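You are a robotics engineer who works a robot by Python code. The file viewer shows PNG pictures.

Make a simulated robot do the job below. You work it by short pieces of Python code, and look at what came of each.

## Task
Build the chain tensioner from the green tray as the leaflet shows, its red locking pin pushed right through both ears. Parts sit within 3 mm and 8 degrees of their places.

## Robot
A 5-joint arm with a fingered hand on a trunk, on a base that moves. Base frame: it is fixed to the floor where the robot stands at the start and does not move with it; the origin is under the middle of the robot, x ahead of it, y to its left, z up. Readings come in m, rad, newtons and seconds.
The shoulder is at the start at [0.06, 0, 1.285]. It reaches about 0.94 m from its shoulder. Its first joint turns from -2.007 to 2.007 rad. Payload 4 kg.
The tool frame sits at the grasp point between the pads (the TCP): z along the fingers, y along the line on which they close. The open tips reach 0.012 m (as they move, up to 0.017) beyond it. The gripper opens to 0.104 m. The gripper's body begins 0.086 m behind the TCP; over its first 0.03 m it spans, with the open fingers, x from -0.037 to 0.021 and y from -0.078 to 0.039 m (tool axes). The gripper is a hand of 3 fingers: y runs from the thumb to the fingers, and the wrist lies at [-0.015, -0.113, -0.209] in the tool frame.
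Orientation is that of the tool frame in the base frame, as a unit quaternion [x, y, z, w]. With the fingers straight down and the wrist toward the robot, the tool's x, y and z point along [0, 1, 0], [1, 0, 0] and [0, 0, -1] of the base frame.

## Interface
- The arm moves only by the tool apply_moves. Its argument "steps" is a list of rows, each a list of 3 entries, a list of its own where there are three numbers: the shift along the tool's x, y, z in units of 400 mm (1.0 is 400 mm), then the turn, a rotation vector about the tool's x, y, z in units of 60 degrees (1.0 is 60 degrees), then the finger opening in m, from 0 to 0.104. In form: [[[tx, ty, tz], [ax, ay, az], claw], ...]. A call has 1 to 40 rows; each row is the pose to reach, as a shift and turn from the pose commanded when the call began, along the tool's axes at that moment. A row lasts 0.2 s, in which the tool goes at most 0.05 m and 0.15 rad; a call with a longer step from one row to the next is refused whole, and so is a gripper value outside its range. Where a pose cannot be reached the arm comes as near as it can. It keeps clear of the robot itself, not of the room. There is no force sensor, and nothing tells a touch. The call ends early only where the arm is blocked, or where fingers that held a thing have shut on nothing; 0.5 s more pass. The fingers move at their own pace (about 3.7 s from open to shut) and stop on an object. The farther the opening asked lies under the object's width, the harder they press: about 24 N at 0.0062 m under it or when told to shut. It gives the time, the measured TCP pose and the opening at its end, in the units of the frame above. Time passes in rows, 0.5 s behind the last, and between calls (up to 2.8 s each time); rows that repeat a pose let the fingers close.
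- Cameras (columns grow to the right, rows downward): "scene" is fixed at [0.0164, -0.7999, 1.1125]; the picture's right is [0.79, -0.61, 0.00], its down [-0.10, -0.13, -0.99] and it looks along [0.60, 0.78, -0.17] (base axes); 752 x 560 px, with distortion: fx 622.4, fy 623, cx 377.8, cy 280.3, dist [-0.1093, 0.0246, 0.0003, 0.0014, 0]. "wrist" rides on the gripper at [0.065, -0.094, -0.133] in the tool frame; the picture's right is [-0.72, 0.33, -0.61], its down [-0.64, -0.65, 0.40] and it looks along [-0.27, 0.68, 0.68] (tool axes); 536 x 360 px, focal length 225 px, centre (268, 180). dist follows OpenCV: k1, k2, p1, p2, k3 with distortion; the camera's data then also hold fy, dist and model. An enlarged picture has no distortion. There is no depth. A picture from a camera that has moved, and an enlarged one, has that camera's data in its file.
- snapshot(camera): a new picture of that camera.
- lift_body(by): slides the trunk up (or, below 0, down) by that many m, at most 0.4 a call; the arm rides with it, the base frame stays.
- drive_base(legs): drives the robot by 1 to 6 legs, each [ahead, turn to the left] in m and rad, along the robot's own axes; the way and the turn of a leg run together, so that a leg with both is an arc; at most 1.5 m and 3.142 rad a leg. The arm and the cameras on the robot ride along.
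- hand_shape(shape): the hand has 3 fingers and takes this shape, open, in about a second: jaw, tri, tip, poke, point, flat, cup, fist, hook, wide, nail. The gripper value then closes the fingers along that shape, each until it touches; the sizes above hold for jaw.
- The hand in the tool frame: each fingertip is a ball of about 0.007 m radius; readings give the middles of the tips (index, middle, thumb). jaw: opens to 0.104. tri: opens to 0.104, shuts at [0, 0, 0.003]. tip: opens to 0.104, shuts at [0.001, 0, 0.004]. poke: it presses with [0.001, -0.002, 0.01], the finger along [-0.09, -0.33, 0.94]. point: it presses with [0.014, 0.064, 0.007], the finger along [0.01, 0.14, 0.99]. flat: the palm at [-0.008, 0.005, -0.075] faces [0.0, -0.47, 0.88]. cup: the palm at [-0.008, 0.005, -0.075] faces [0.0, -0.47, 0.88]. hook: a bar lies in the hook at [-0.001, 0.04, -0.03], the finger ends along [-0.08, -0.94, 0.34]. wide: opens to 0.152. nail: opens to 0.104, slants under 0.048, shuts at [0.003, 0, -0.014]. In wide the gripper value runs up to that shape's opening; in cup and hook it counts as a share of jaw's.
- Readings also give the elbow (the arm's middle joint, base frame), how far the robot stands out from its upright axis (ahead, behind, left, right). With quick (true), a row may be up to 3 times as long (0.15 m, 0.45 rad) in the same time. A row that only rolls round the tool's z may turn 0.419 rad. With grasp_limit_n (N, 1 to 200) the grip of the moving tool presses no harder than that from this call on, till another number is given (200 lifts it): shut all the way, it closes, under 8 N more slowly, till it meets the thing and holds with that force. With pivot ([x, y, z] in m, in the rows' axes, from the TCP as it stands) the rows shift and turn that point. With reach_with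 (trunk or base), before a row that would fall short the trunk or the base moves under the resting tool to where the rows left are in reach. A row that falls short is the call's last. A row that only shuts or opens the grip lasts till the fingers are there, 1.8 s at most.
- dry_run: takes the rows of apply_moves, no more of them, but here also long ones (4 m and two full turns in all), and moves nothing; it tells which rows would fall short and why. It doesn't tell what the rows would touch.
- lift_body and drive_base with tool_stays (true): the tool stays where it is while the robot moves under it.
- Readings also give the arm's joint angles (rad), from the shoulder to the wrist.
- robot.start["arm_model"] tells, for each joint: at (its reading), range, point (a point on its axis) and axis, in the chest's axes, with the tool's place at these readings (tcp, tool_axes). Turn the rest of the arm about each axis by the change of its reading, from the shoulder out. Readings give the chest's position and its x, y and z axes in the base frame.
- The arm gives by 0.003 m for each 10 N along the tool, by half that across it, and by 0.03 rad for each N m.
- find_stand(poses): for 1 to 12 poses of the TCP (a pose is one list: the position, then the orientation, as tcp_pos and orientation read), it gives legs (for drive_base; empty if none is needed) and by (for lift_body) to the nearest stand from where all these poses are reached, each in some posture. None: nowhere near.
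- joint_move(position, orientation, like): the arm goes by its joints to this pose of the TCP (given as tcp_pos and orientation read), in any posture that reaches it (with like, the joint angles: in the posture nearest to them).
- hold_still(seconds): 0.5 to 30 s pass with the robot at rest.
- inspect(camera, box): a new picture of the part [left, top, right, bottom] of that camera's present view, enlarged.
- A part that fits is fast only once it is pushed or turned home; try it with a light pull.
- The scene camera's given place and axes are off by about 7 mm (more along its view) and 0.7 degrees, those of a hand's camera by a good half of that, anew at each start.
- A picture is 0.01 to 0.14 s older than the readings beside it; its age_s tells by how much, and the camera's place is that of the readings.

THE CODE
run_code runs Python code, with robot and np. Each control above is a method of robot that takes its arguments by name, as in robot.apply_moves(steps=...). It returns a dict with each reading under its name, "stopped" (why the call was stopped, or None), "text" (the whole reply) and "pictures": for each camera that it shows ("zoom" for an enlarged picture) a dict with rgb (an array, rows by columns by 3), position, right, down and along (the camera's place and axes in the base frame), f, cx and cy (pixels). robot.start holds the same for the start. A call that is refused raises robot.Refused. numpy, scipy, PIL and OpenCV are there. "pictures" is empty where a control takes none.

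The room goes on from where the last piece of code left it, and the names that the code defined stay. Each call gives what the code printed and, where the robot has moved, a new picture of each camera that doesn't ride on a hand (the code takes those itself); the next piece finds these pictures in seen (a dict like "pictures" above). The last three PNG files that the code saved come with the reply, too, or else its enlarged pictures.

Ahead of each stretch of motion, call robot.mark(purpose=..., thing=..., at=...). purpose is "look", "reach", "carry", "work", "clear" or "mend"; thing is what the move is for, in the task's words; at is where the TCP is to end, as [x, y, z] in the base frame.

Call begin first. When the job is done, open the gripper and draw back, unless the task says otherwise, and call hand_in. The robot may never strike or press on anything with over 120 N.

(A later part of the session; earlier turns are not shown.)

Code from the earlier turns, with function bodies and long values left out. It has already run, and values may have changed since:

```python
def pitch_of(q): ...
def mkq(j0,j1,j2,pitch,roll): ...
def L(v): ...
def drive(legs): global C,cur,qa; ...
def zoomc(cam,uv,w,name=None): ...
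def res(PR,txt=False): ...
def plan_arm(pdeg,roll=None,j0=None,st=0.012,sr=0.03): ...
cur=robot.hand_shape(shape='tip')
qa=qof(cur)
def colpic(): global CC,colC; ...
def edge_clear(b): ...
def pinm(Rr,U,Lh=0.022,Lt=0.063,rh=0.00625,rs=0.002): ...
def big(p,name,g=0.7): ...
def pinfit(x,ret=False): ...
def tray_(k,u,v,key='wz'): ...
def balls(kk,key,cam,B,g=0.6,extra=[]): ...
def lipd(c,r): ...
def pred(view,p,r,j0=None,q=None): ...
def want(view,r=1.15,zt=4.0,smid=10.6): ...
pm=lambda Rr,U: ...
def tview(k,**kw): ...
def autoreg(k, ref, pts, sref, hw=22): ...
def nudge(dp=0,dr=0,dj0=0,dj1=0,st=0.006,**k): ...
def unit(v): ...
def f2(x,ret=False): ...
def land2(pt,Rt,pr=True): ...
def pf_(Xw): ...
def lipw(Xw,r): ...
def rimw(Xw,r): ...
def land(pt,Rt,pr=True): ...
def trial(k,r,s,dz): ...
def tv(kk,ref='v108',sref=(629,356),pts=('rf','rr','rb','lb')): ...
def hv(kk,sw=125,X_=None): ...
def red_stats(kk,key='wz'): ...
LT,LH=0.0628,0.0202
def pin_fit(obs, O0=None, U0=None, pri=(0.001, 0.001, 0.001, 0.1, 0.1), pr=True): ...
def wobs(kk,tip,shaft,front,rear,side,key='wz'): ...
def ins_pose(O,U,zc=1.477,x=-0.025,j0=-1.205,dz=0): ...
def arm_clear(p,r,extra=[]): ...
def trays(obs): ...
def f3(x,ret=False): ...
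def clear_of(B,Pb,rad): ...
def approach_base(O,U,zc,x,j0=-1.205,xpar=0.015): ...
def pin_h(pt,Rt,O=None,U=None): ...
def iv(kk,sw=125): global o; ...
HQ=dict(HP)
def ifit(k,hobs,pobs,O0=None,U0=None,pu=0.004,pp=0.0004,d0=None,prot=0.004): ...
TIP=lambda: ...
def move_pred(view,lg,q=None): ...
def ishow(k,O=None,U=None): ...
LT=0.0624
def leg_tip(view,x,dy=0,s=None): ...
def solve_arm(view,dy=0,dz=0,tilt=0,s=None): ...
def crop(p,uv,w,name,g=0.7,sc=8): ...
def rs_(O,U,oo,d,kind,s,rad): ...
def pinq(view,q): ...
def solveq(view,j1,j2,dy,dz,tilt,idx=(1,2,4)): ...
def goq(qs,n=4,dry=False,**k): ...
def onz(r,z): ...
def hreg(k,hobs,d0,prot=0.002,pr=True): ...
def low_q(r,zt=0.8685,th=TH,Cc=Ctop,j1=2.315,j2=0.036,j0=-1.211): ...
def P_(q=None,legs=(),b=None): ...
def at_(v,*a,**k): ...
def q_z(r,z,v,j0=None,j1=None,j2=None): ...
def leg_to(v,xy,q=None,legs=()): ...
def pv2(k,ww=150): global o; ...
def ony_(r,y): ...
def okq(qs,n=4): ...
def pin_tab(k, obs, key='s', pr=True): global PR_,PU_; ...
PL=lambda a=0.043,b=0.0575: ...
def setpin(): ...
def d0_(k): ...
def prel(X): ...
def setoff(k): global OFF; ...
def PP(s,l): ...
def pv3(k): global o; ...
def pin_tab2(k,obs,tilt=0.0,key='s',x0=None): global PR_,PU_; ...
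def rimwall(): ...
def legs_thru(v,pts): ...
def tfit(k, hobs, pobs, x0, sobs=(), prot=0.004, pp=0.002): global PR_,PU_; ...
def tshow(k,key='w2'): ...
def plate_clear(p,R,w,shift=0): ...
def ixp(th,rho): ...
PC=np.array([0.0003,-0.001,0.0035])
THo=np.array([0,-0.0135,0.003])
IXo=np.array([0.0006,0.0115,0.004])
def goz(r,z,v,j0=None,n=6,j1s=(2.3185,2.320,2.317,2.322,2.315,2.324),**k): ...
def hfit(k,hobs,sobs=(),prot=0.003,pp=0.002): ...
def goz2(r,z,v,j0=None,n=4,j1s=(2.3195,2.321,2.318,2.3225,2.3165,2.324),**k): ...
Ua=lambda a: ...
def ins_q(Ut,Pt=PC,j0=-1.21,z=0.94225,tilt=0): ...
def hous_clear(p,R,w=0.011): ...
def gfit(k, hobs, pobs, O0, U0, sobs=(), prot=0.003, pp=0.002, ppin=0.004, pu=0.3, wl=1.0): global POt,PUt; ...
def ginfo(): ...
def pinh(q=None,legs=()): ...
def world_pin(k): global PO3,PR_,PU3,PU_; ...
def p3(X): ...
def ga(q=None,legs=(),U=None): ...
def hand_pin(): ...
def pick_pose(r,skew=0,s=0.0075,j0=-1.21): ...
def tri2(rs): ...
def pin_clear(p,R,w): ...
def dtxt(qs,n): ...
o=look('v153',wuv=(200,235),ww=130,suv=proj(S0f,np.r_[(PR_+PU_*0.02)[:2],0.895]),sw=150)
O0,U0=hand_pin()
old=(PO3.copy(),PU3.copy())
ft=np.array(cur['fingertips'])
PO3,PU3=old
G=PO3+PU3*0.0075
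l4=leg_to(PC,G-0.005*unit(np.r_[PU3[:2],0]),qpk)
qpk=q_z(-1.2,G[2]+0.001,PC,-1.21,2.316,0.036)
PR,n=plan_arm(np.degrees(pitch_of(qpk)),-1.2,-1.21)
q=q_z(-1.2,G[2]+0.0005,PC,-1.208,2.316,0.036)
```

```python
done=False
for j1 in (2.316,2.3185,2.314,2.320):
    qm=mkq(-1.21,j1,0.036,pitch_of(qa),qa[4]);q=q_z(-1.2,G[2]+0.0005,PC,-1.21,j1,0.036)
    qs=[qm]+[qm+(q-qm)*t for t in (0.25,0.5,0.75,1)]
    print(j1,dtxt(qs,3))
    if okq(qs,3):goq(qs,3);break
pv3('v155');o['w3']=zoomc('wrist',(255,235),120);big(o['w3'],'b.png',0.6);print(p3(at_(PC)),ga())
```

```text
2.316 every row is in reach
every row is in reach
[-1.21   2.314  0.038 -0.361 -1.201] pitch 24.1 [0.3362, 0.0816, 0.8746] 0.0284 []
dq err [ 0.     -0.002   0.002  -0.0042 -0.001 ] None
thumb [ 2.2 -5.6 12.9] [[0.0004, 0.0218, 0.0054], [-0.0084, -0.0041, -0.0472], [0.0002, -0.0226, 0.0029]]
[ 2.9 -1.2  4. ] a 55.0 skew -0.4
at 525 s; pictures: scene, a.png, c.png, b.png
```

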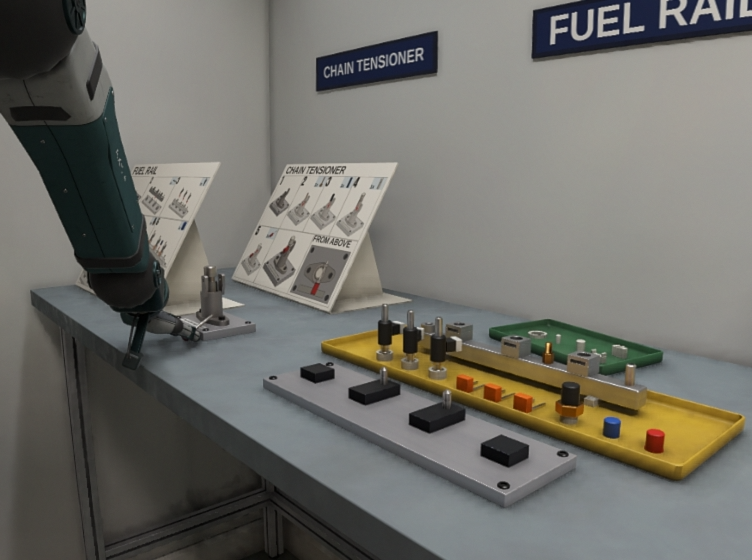

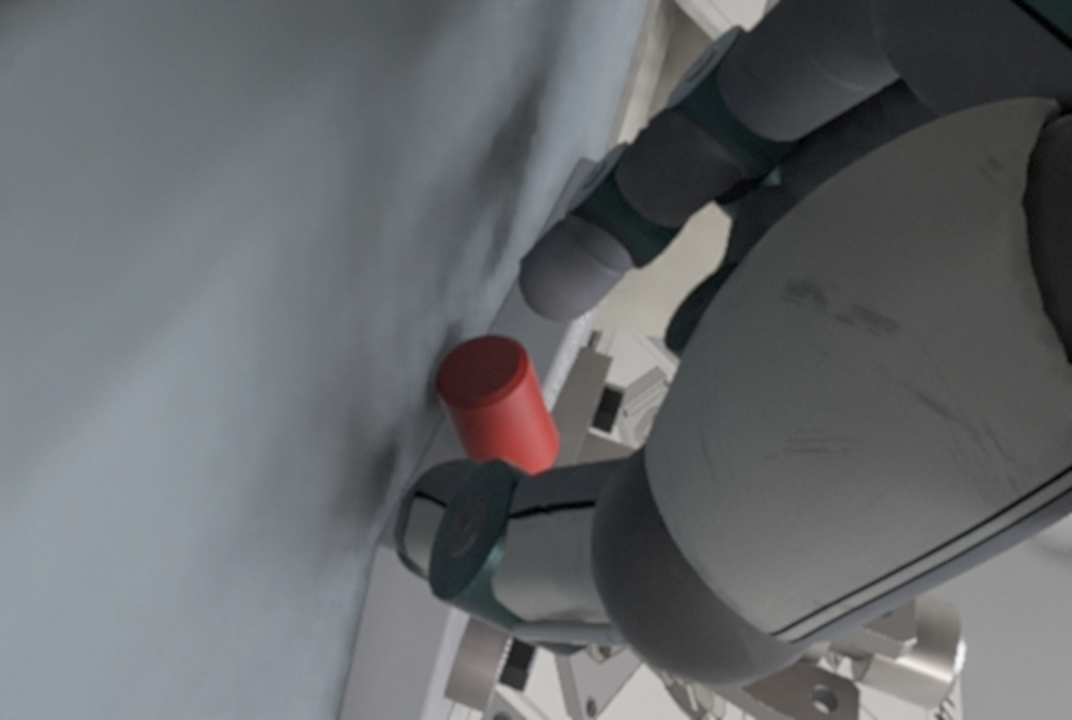

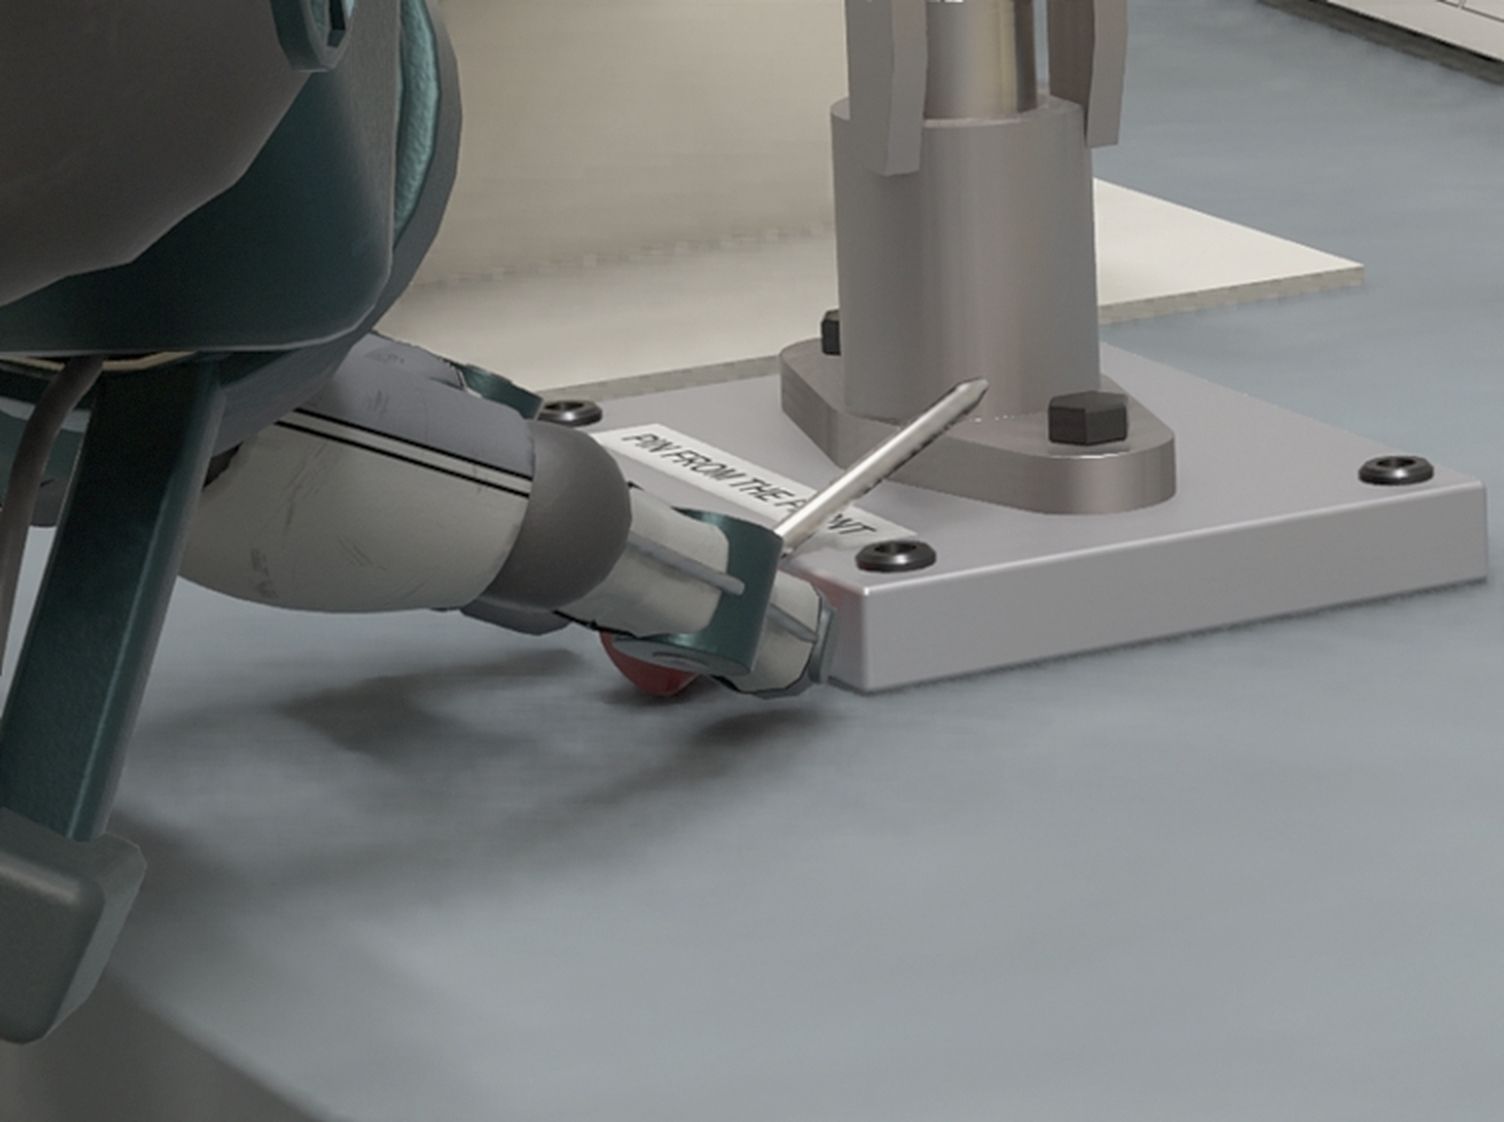

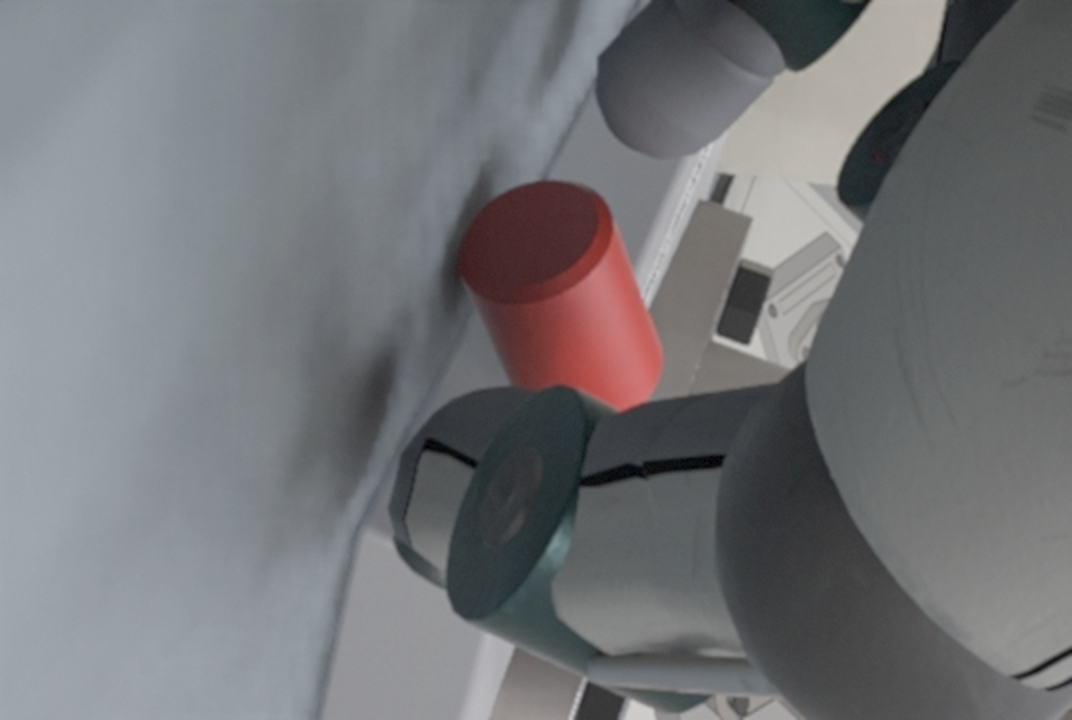

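```python
HQ['rear']=PO3.copy();ft=np.array(cur['fingertips'])
o['w4']=zoomc('wrist',(250,300),160);big(o['w4'],'a.png',0.7)
hfit('v155',[('FRb','w3',358,527),('FLb','w2',581,157),('h1','w2',824,699),('rear','w3',530,237),('rear','w3',530,237)],sobs=[(ft[2],772,641),(ft[0],532,592)],pp=0.003,prot=0.005)
print(p3(at_(PC)),ga(),p3(at_(ft[0])),p3(at_(ft[2])),at_(ft[0]),at_(ft[2]))
Bf=[list(ft[2])+[0.0072],list(ft[0])+[0.006]];e=pinm(PO3,PU3,LH,LT,0.0069,0.002)
balls('v155','s','s',Bf,extra=e).save('c.png');balls('v155','w3','w',Bf,extra=e).save('b.png')
```

```text
dd [ 0.0051  0.0079 -0.0012 -0.0314 -0.1171  0.0287] res [ 2.5 -2.3  2.5 -1.1  0.7  2.8  0.2  2.3 -6.5 -0.4  0.4  1.1 -0.4  0.4  1.1 -1.   0.5  0.3  0.2  0.2  1. ]
OFF [ 0.0054  0.0004 -0.0042 -0.0345 -0.1086  0.0253] vs reading [ 0.0036  0.0028 -0.0025]
[9.4 4.6 0.2] a 49.1 skew -3.2 [ 9.2 27.4 -1.9] [ 10.5 -16.9   1.4] [0.3365 0.1062 0.8682] [0.3502 0.0641 0.8718]
at 525 s; pictures: a.png, c.png, b.png
```

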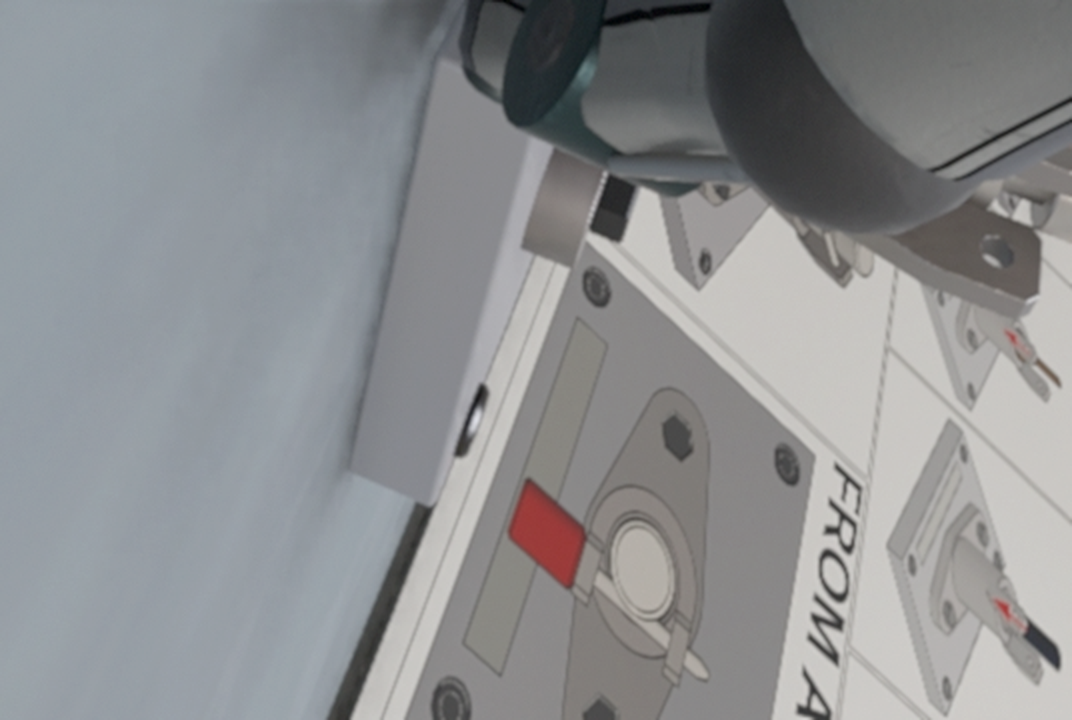

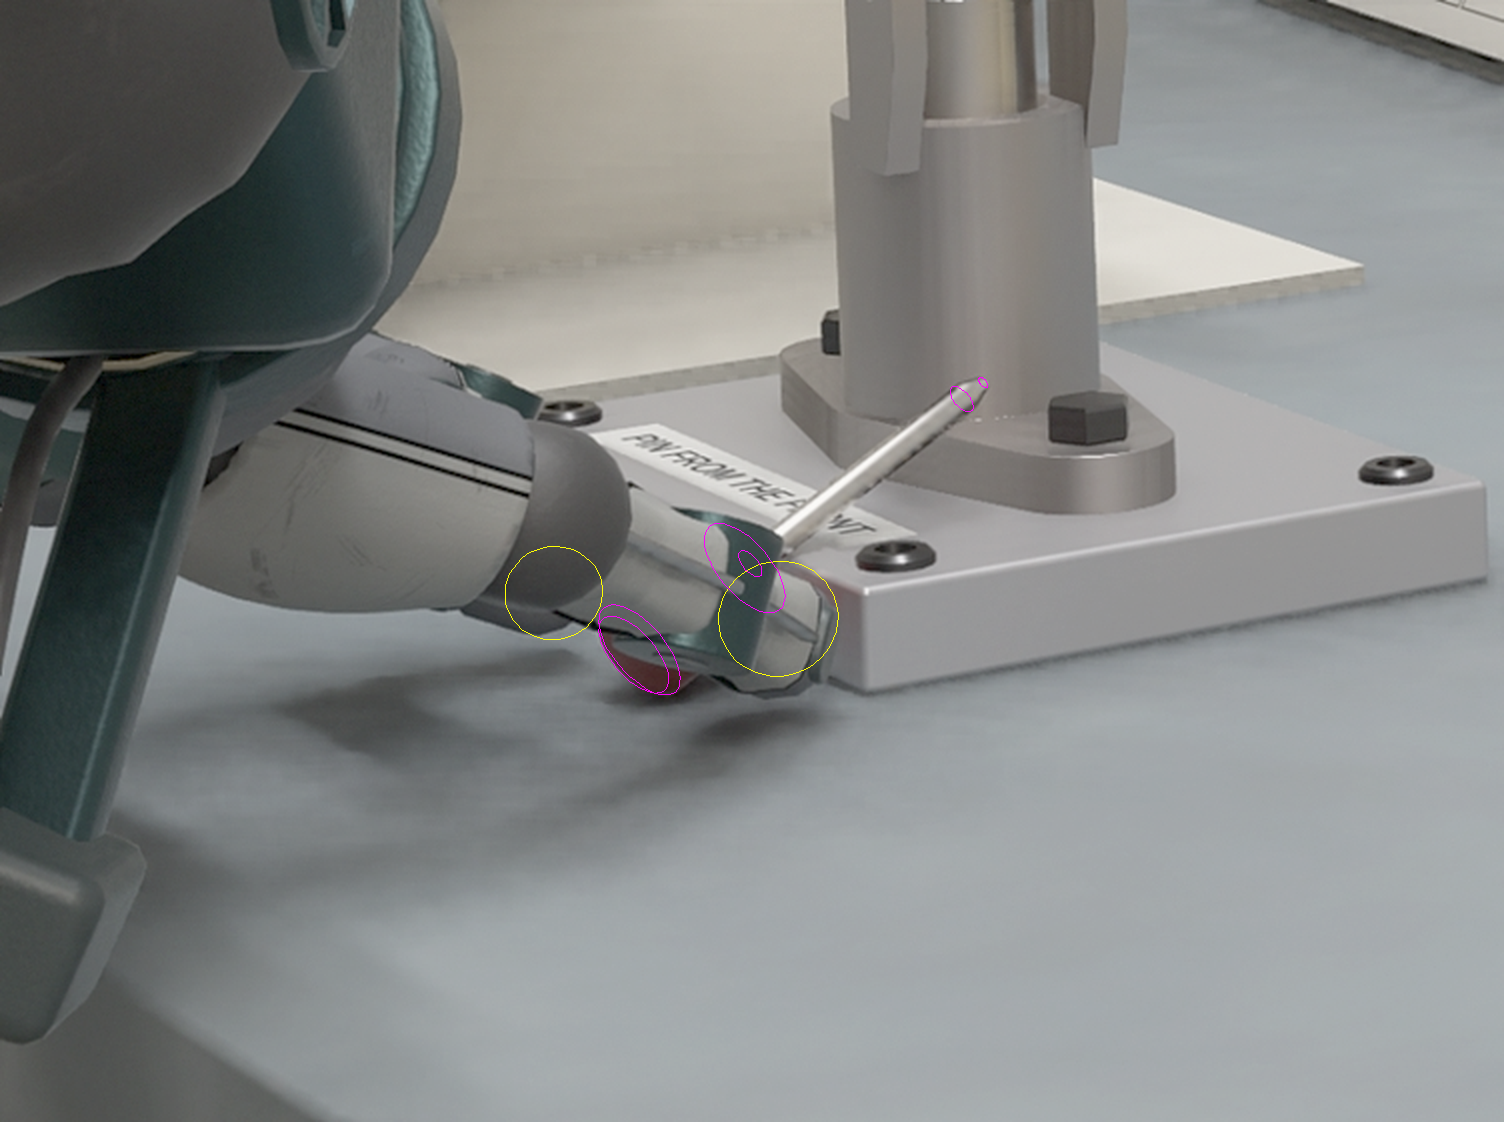

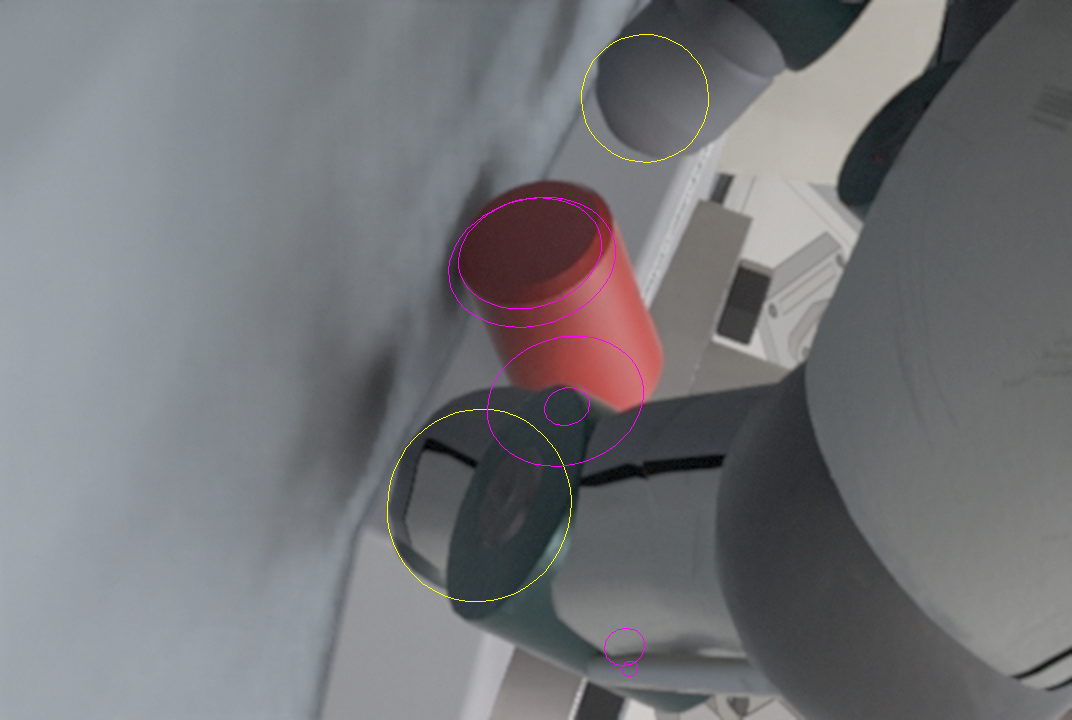

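```python
OFF=np.array([0.0004,-0.0075,-0.0029,-0.0032,0.0086,-0.0034])
hfit('v155',[('FRb','w3',358,527),('FLb','w2',581,157),('h2','w4',997,250),('RRb','w4',352,470),('RRt','w4',432,506),('rear','w3',530,237),('rear','w3',530,237)],sobs=[(ft[2],768,640),(ft[0],532,590)],pp=0.003,prot=0.005)
print(p3(at_(PC)),ga(),p3(at_(ft[0])),p3(at_(ft[2])),at_(ft[0]),at_(ft[2]))
balls('v155','s','s',Bf,extra=e).save('c.png');balls('v155','w3','w',Bf,extra=e).save('b.png')
```

```text
dd [ 0.0022  0.0011 -0.0004 -0.0005 -0.0009 -0.0024] res [ 0.2 -0.1  0.4  0.6 -0.2  0.7 -0.6  0.5  0.4  0.4 -0.7 -0.3 -0.3  0.4 -0.8 -0.1  0.1 -0.  -0.1  0.1 -0.   0.1  0.   0.2  0.2  0.2  0.9]
OFF [ 0.0026 -0.0064 -0.0033 -0.0037  0.0077 -0.0058] vs reading [ 0.0008 -0.004  -0.0017]
[ 5.  -0.9  2.7] a 55.0 skew -0.3 [ 5.8 22.   1.6] [  5.  -22.5   2.7] [0.334  0.0997 0.8701] [0.3466 0.0571 0.8708]
at 525 s; pictures: c.png, b.png
```

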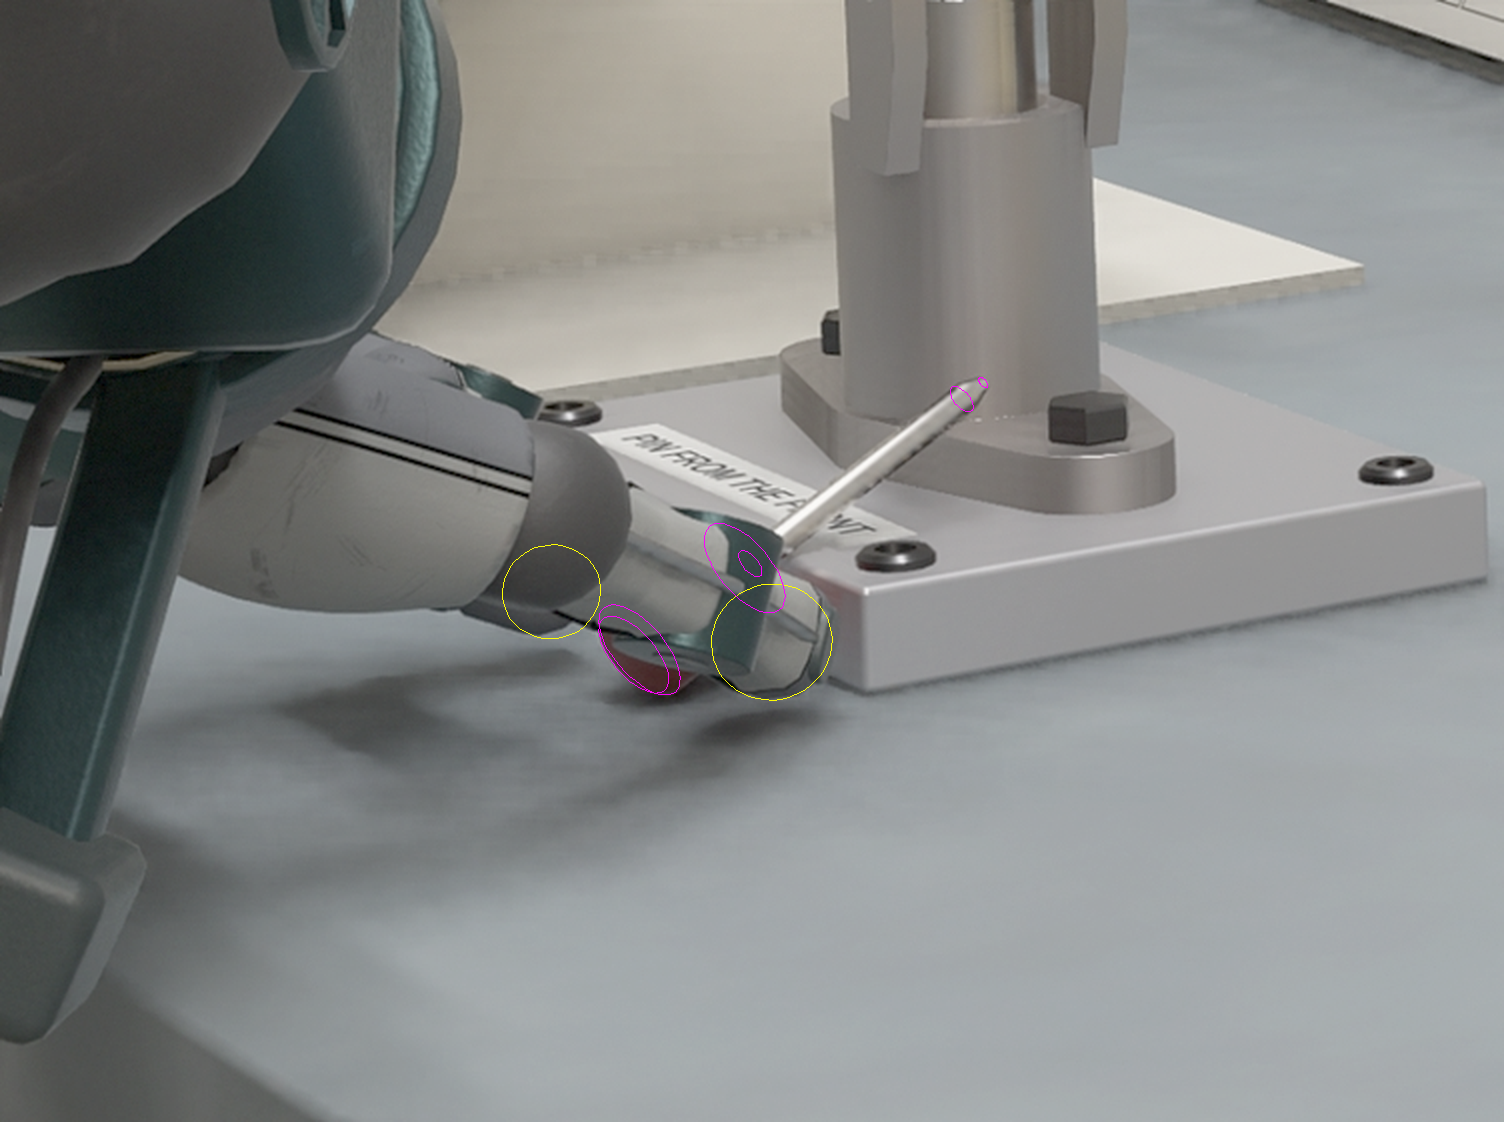

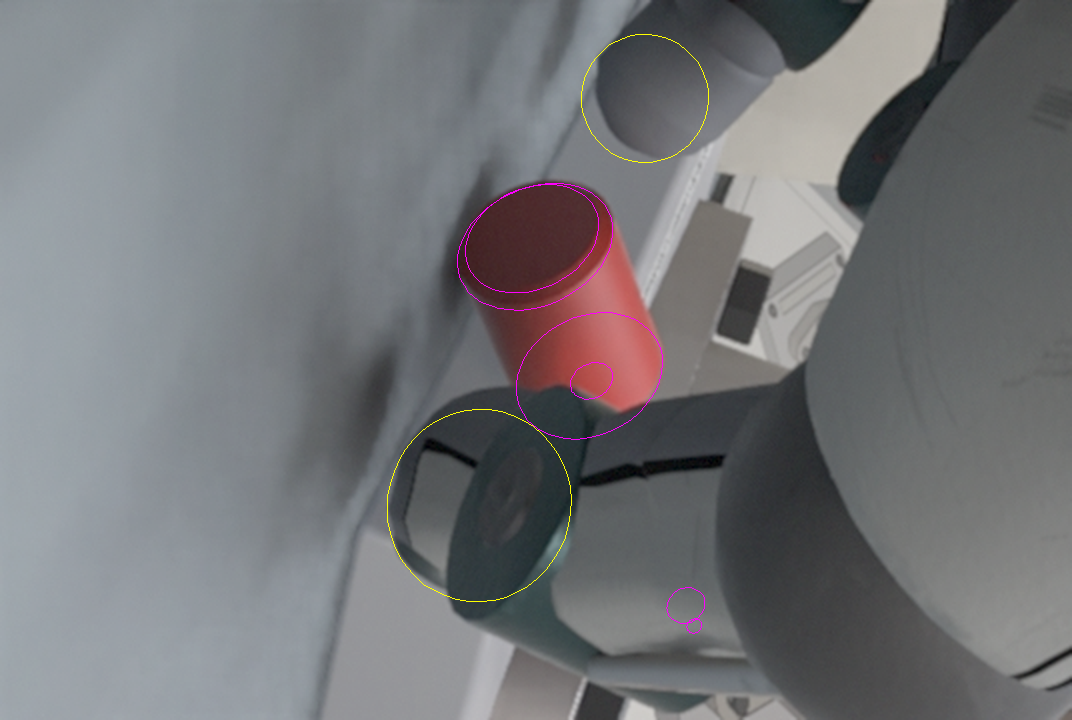

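```python
nU=np.cross(PU3,unit(np.cross([0,0,1],PU3)))
l5=leg_to(PC,PO3+PU3*0.0104+nU*0.0004);print(l5,p3(at_(PC,None,[l5])),plate_clear(*P_(None,[l5]),0.0284))
drive([l5])
def gv(k):
    pv3(k);o['w3']=zoomc('wrist',(255,235),120);o['w4']=zoomc('wrist',(250,300),160);big(o['w3'],'b.png',0.6);big(o['w4'],'a.png',0.7);print(p3(at_(PC)),ga())
gv('v156')
```

```text
[0.0113 0.0098] [10.4 -0.   0.4] (np.float64(1.7), 42)
drive [-0.079, -0.5203, -0.133] [-1.208  2.314  0.038 -0.36  -1.201] [0.3415, 0.0835, 0.8756] ["stopped in leg 1: the robot was blocked (the scanner: something stands in an arm's way); the commanded pose is now the measured one"] dt 2.6
thumb [  9.7 -10.9  12.3] [[0.0004, 0.0218, 0.0054], [-0.0084, -0.0041, -0.0472], [0.0, -0.023, 0.0027]]
[ 9.5 -6.5  0.6] a 55.0 skew -0.6
at 528 s; pictures: scene, c.png, b.png, a.png
```

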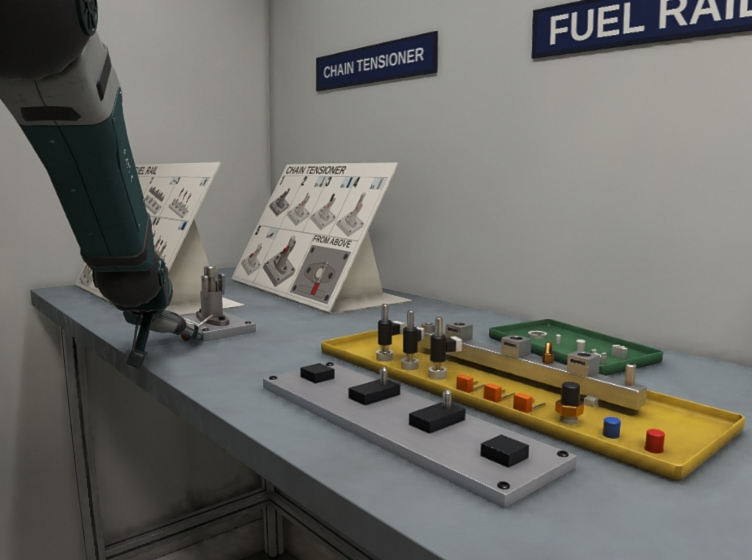

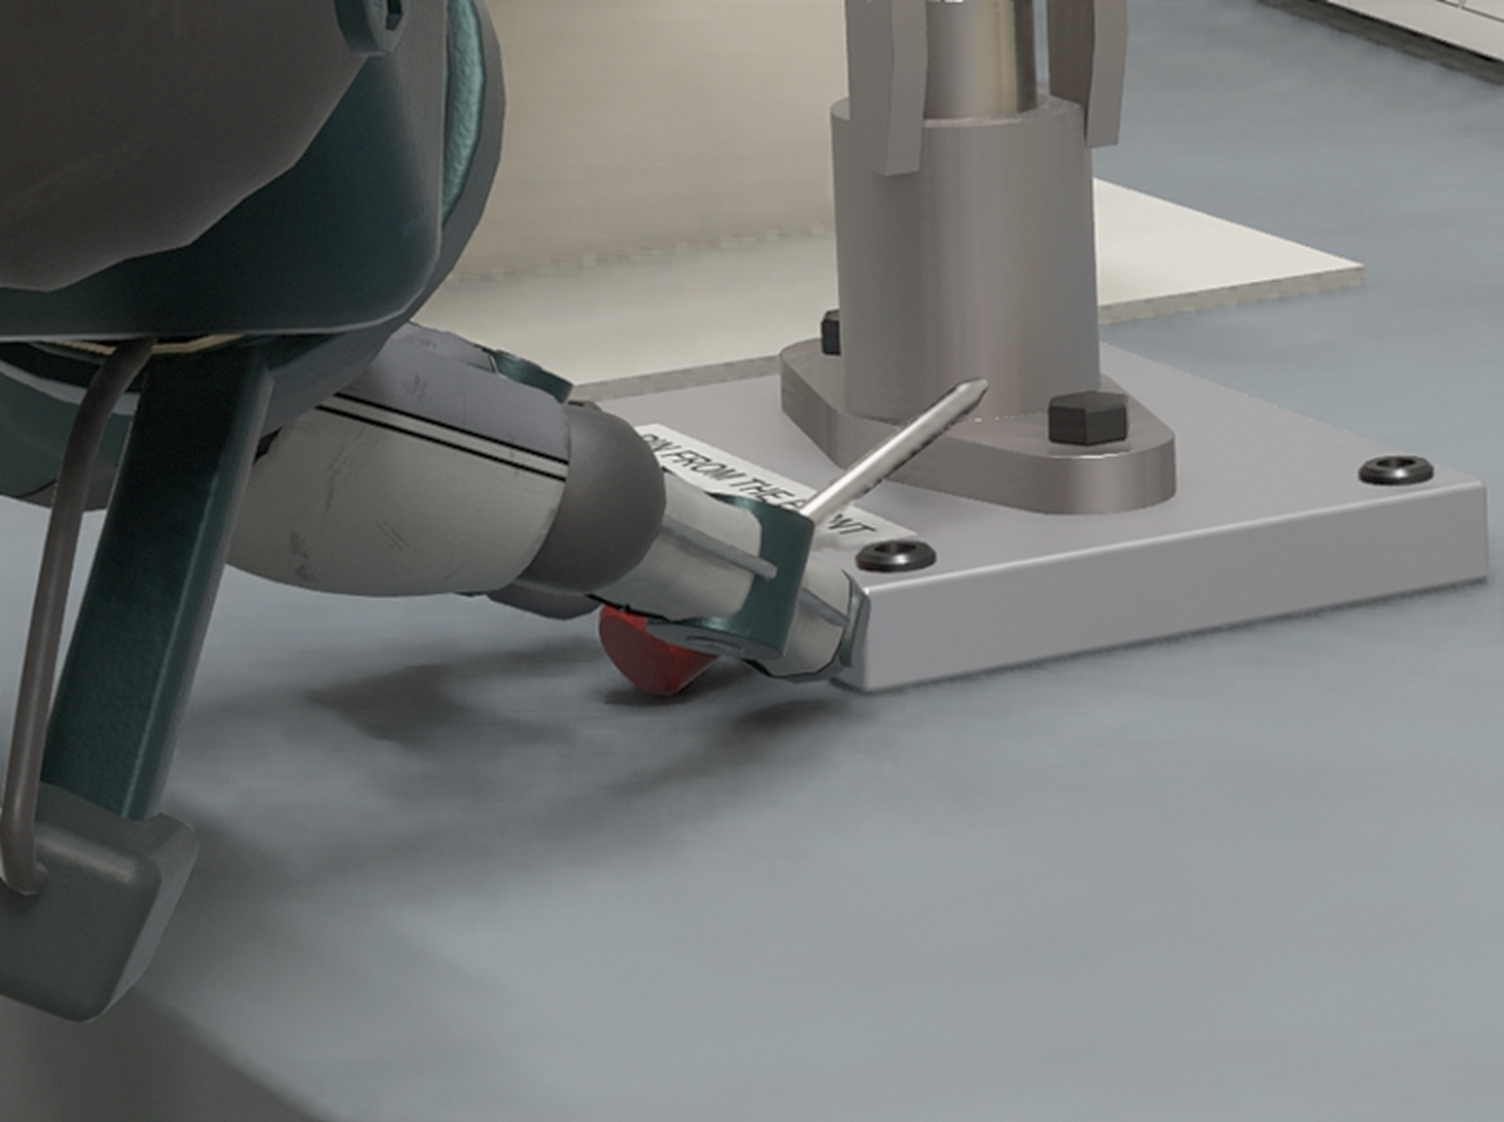

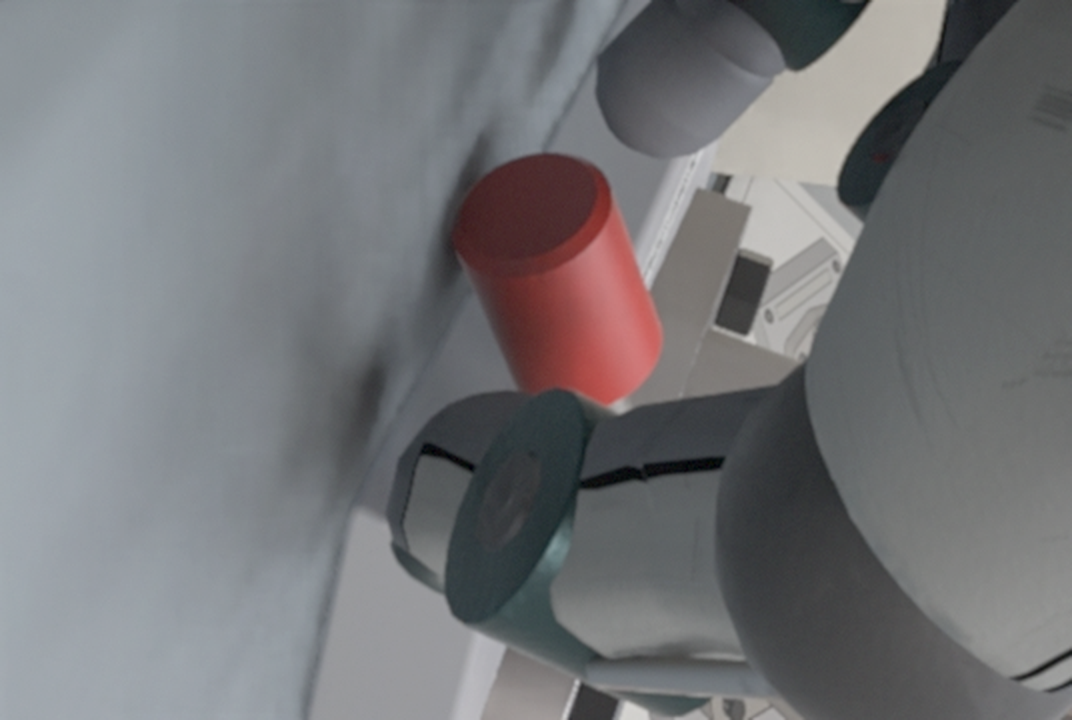

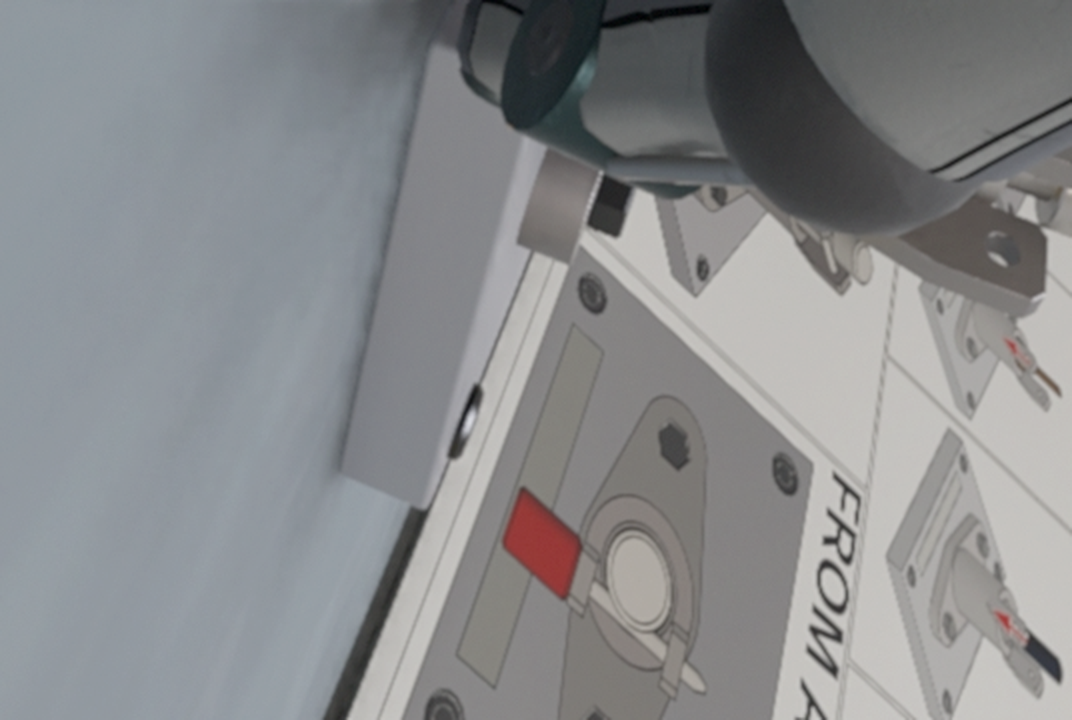

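```python
ft=np.array(cur['fingertips']);OFF[:3]+= (np.array(cur['tcp_pos'])+[0.0008,-0.0035,-0.0017])-P_()[0]
hfit('v156',[('FRb','w3',352,506),('h2','w4',1003,248),('RRb','w4',341,470),('RRt','w4',423,510),('rear','w3',526,208),('rear','w3',526,208)],sobs=[(ft[2],801,622)],pp=0.003,prot=0.005)
print(p3(at_(PC)),ga(),p3(at_(ft[0])),p3(at_(ft[2])),at_(ft[0]),at_(ft[2]),plate_clear(*P_(),0.0284))
Bf=[list(ft[2])+[0.0072],list(ft[0])+[0.006]]
balls('v156','s','s',Bf,extra=e).save('c.png');balls('v156','w3','w',Bf+[list(THo)+[0.0072],list(IXo)+[0.006]],extra=e).save('b.png')
```

```text
dd [-0.0007 -0.     -0.0003  0.0063 -0.0003  0.0076] res [ 0.4 -0.3  0.5 -0.2  0.1  0.3  0.3 -0.5  0.1 -0.3  0.5 -0.7 -0.1  0.  -0.1 -0.1  0.  -0.1  0.2 -0.   0.1]
OFF [ 0.0008 -0.0001 -0.0024  0.0026  0.0074  0.0018] vs reading [ 0.0001 -0.0035 -0.002 ]
[10.   0.   1.3] a 54.9 skew -0.8 [10.6 22.9  0.4] [ 10.2 -22.    1.4] [0.3383 0.102  0.8709] [0.3515 0.0592 0.8717] (np.float64(2.4), 42)
at 528 s; pictures: c.png, b.png
```

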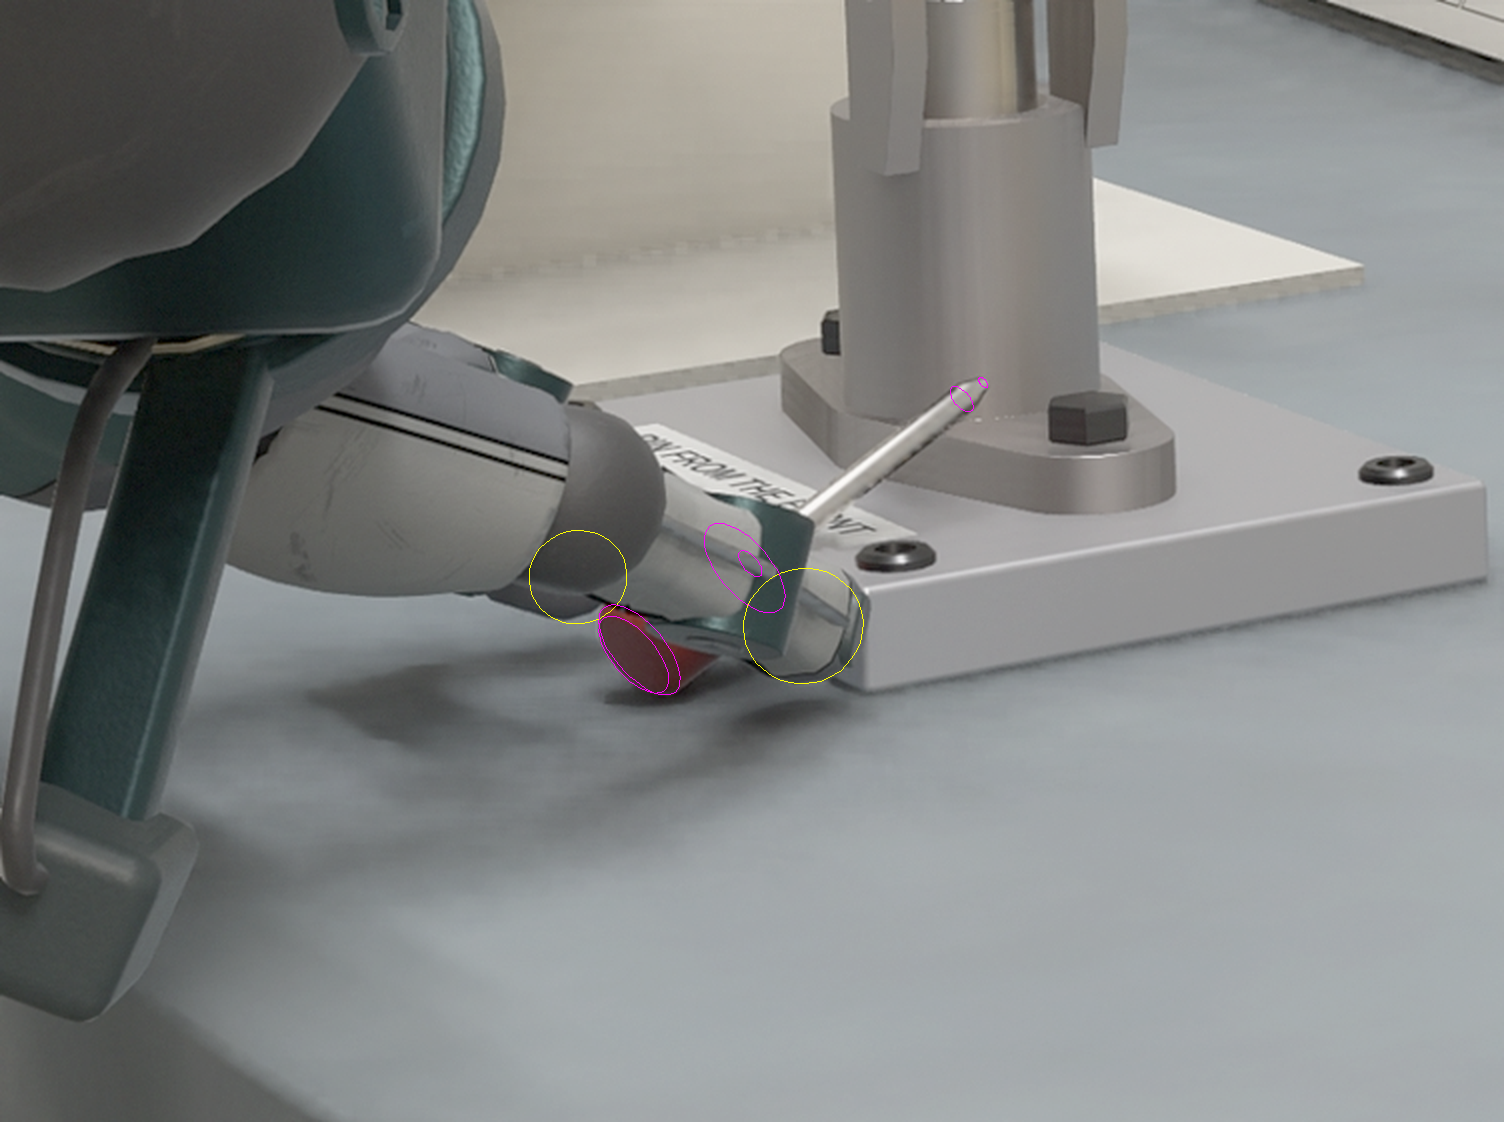

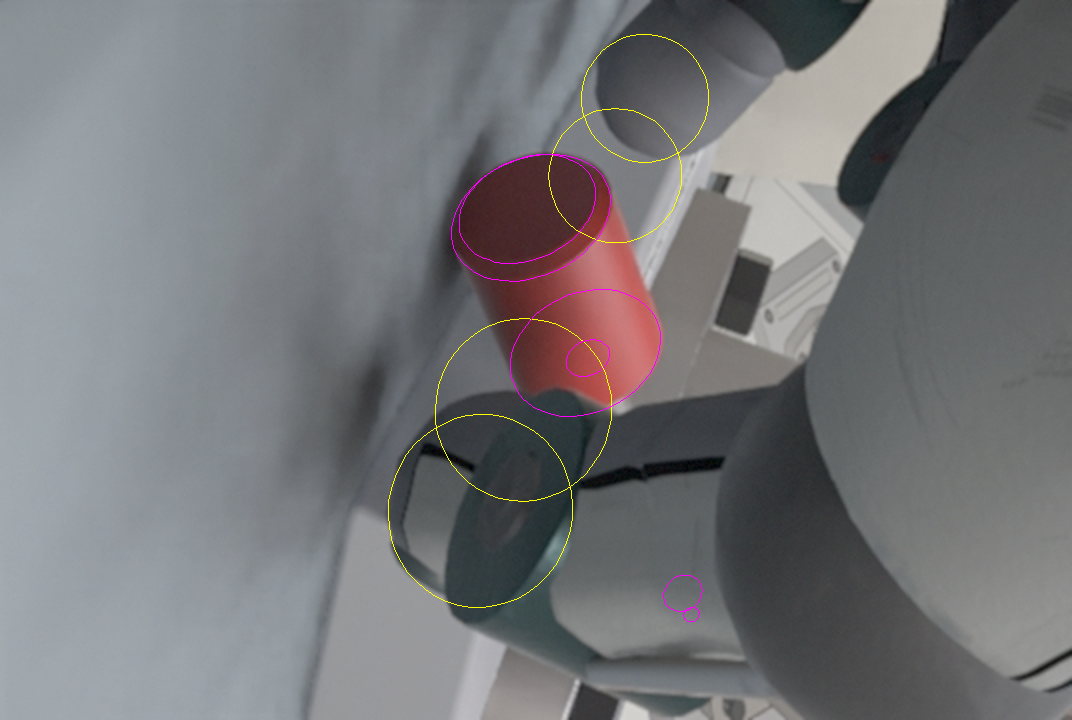

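```python
q=mkq(qa[0],2.316,0.036,pitch_of(qa)+0.013,qa[4]);print(p3(at_(PC,q)),at_(ft[2],q))
GR=0.021
goq([q],2)
gv('v157')
```

```text
[ 7.4 -1.5 -1. ] [0.3505 0.0573 0.8687]
every row is in reach
[-1.21   2.306  0.056 -0.36  -1.199] pitch 24.7 [0.3403, 0.0833, 0.8699] 0.0224 []
dq err [-0.002 -0.01   0.02  -0.013  0.002] None
thumb [ 7.9 -4.2 10.1] [[0.0005, 0.016, 0.0033], [-0.009, -0.0044, -0.0482], [0.0003, -0.0174, 0.0034]]
[ 6.9  0.1 -0.8] a 55.4 skew -1.0
at 528 s; pictures: scene, c.png, b.png, a.png
```

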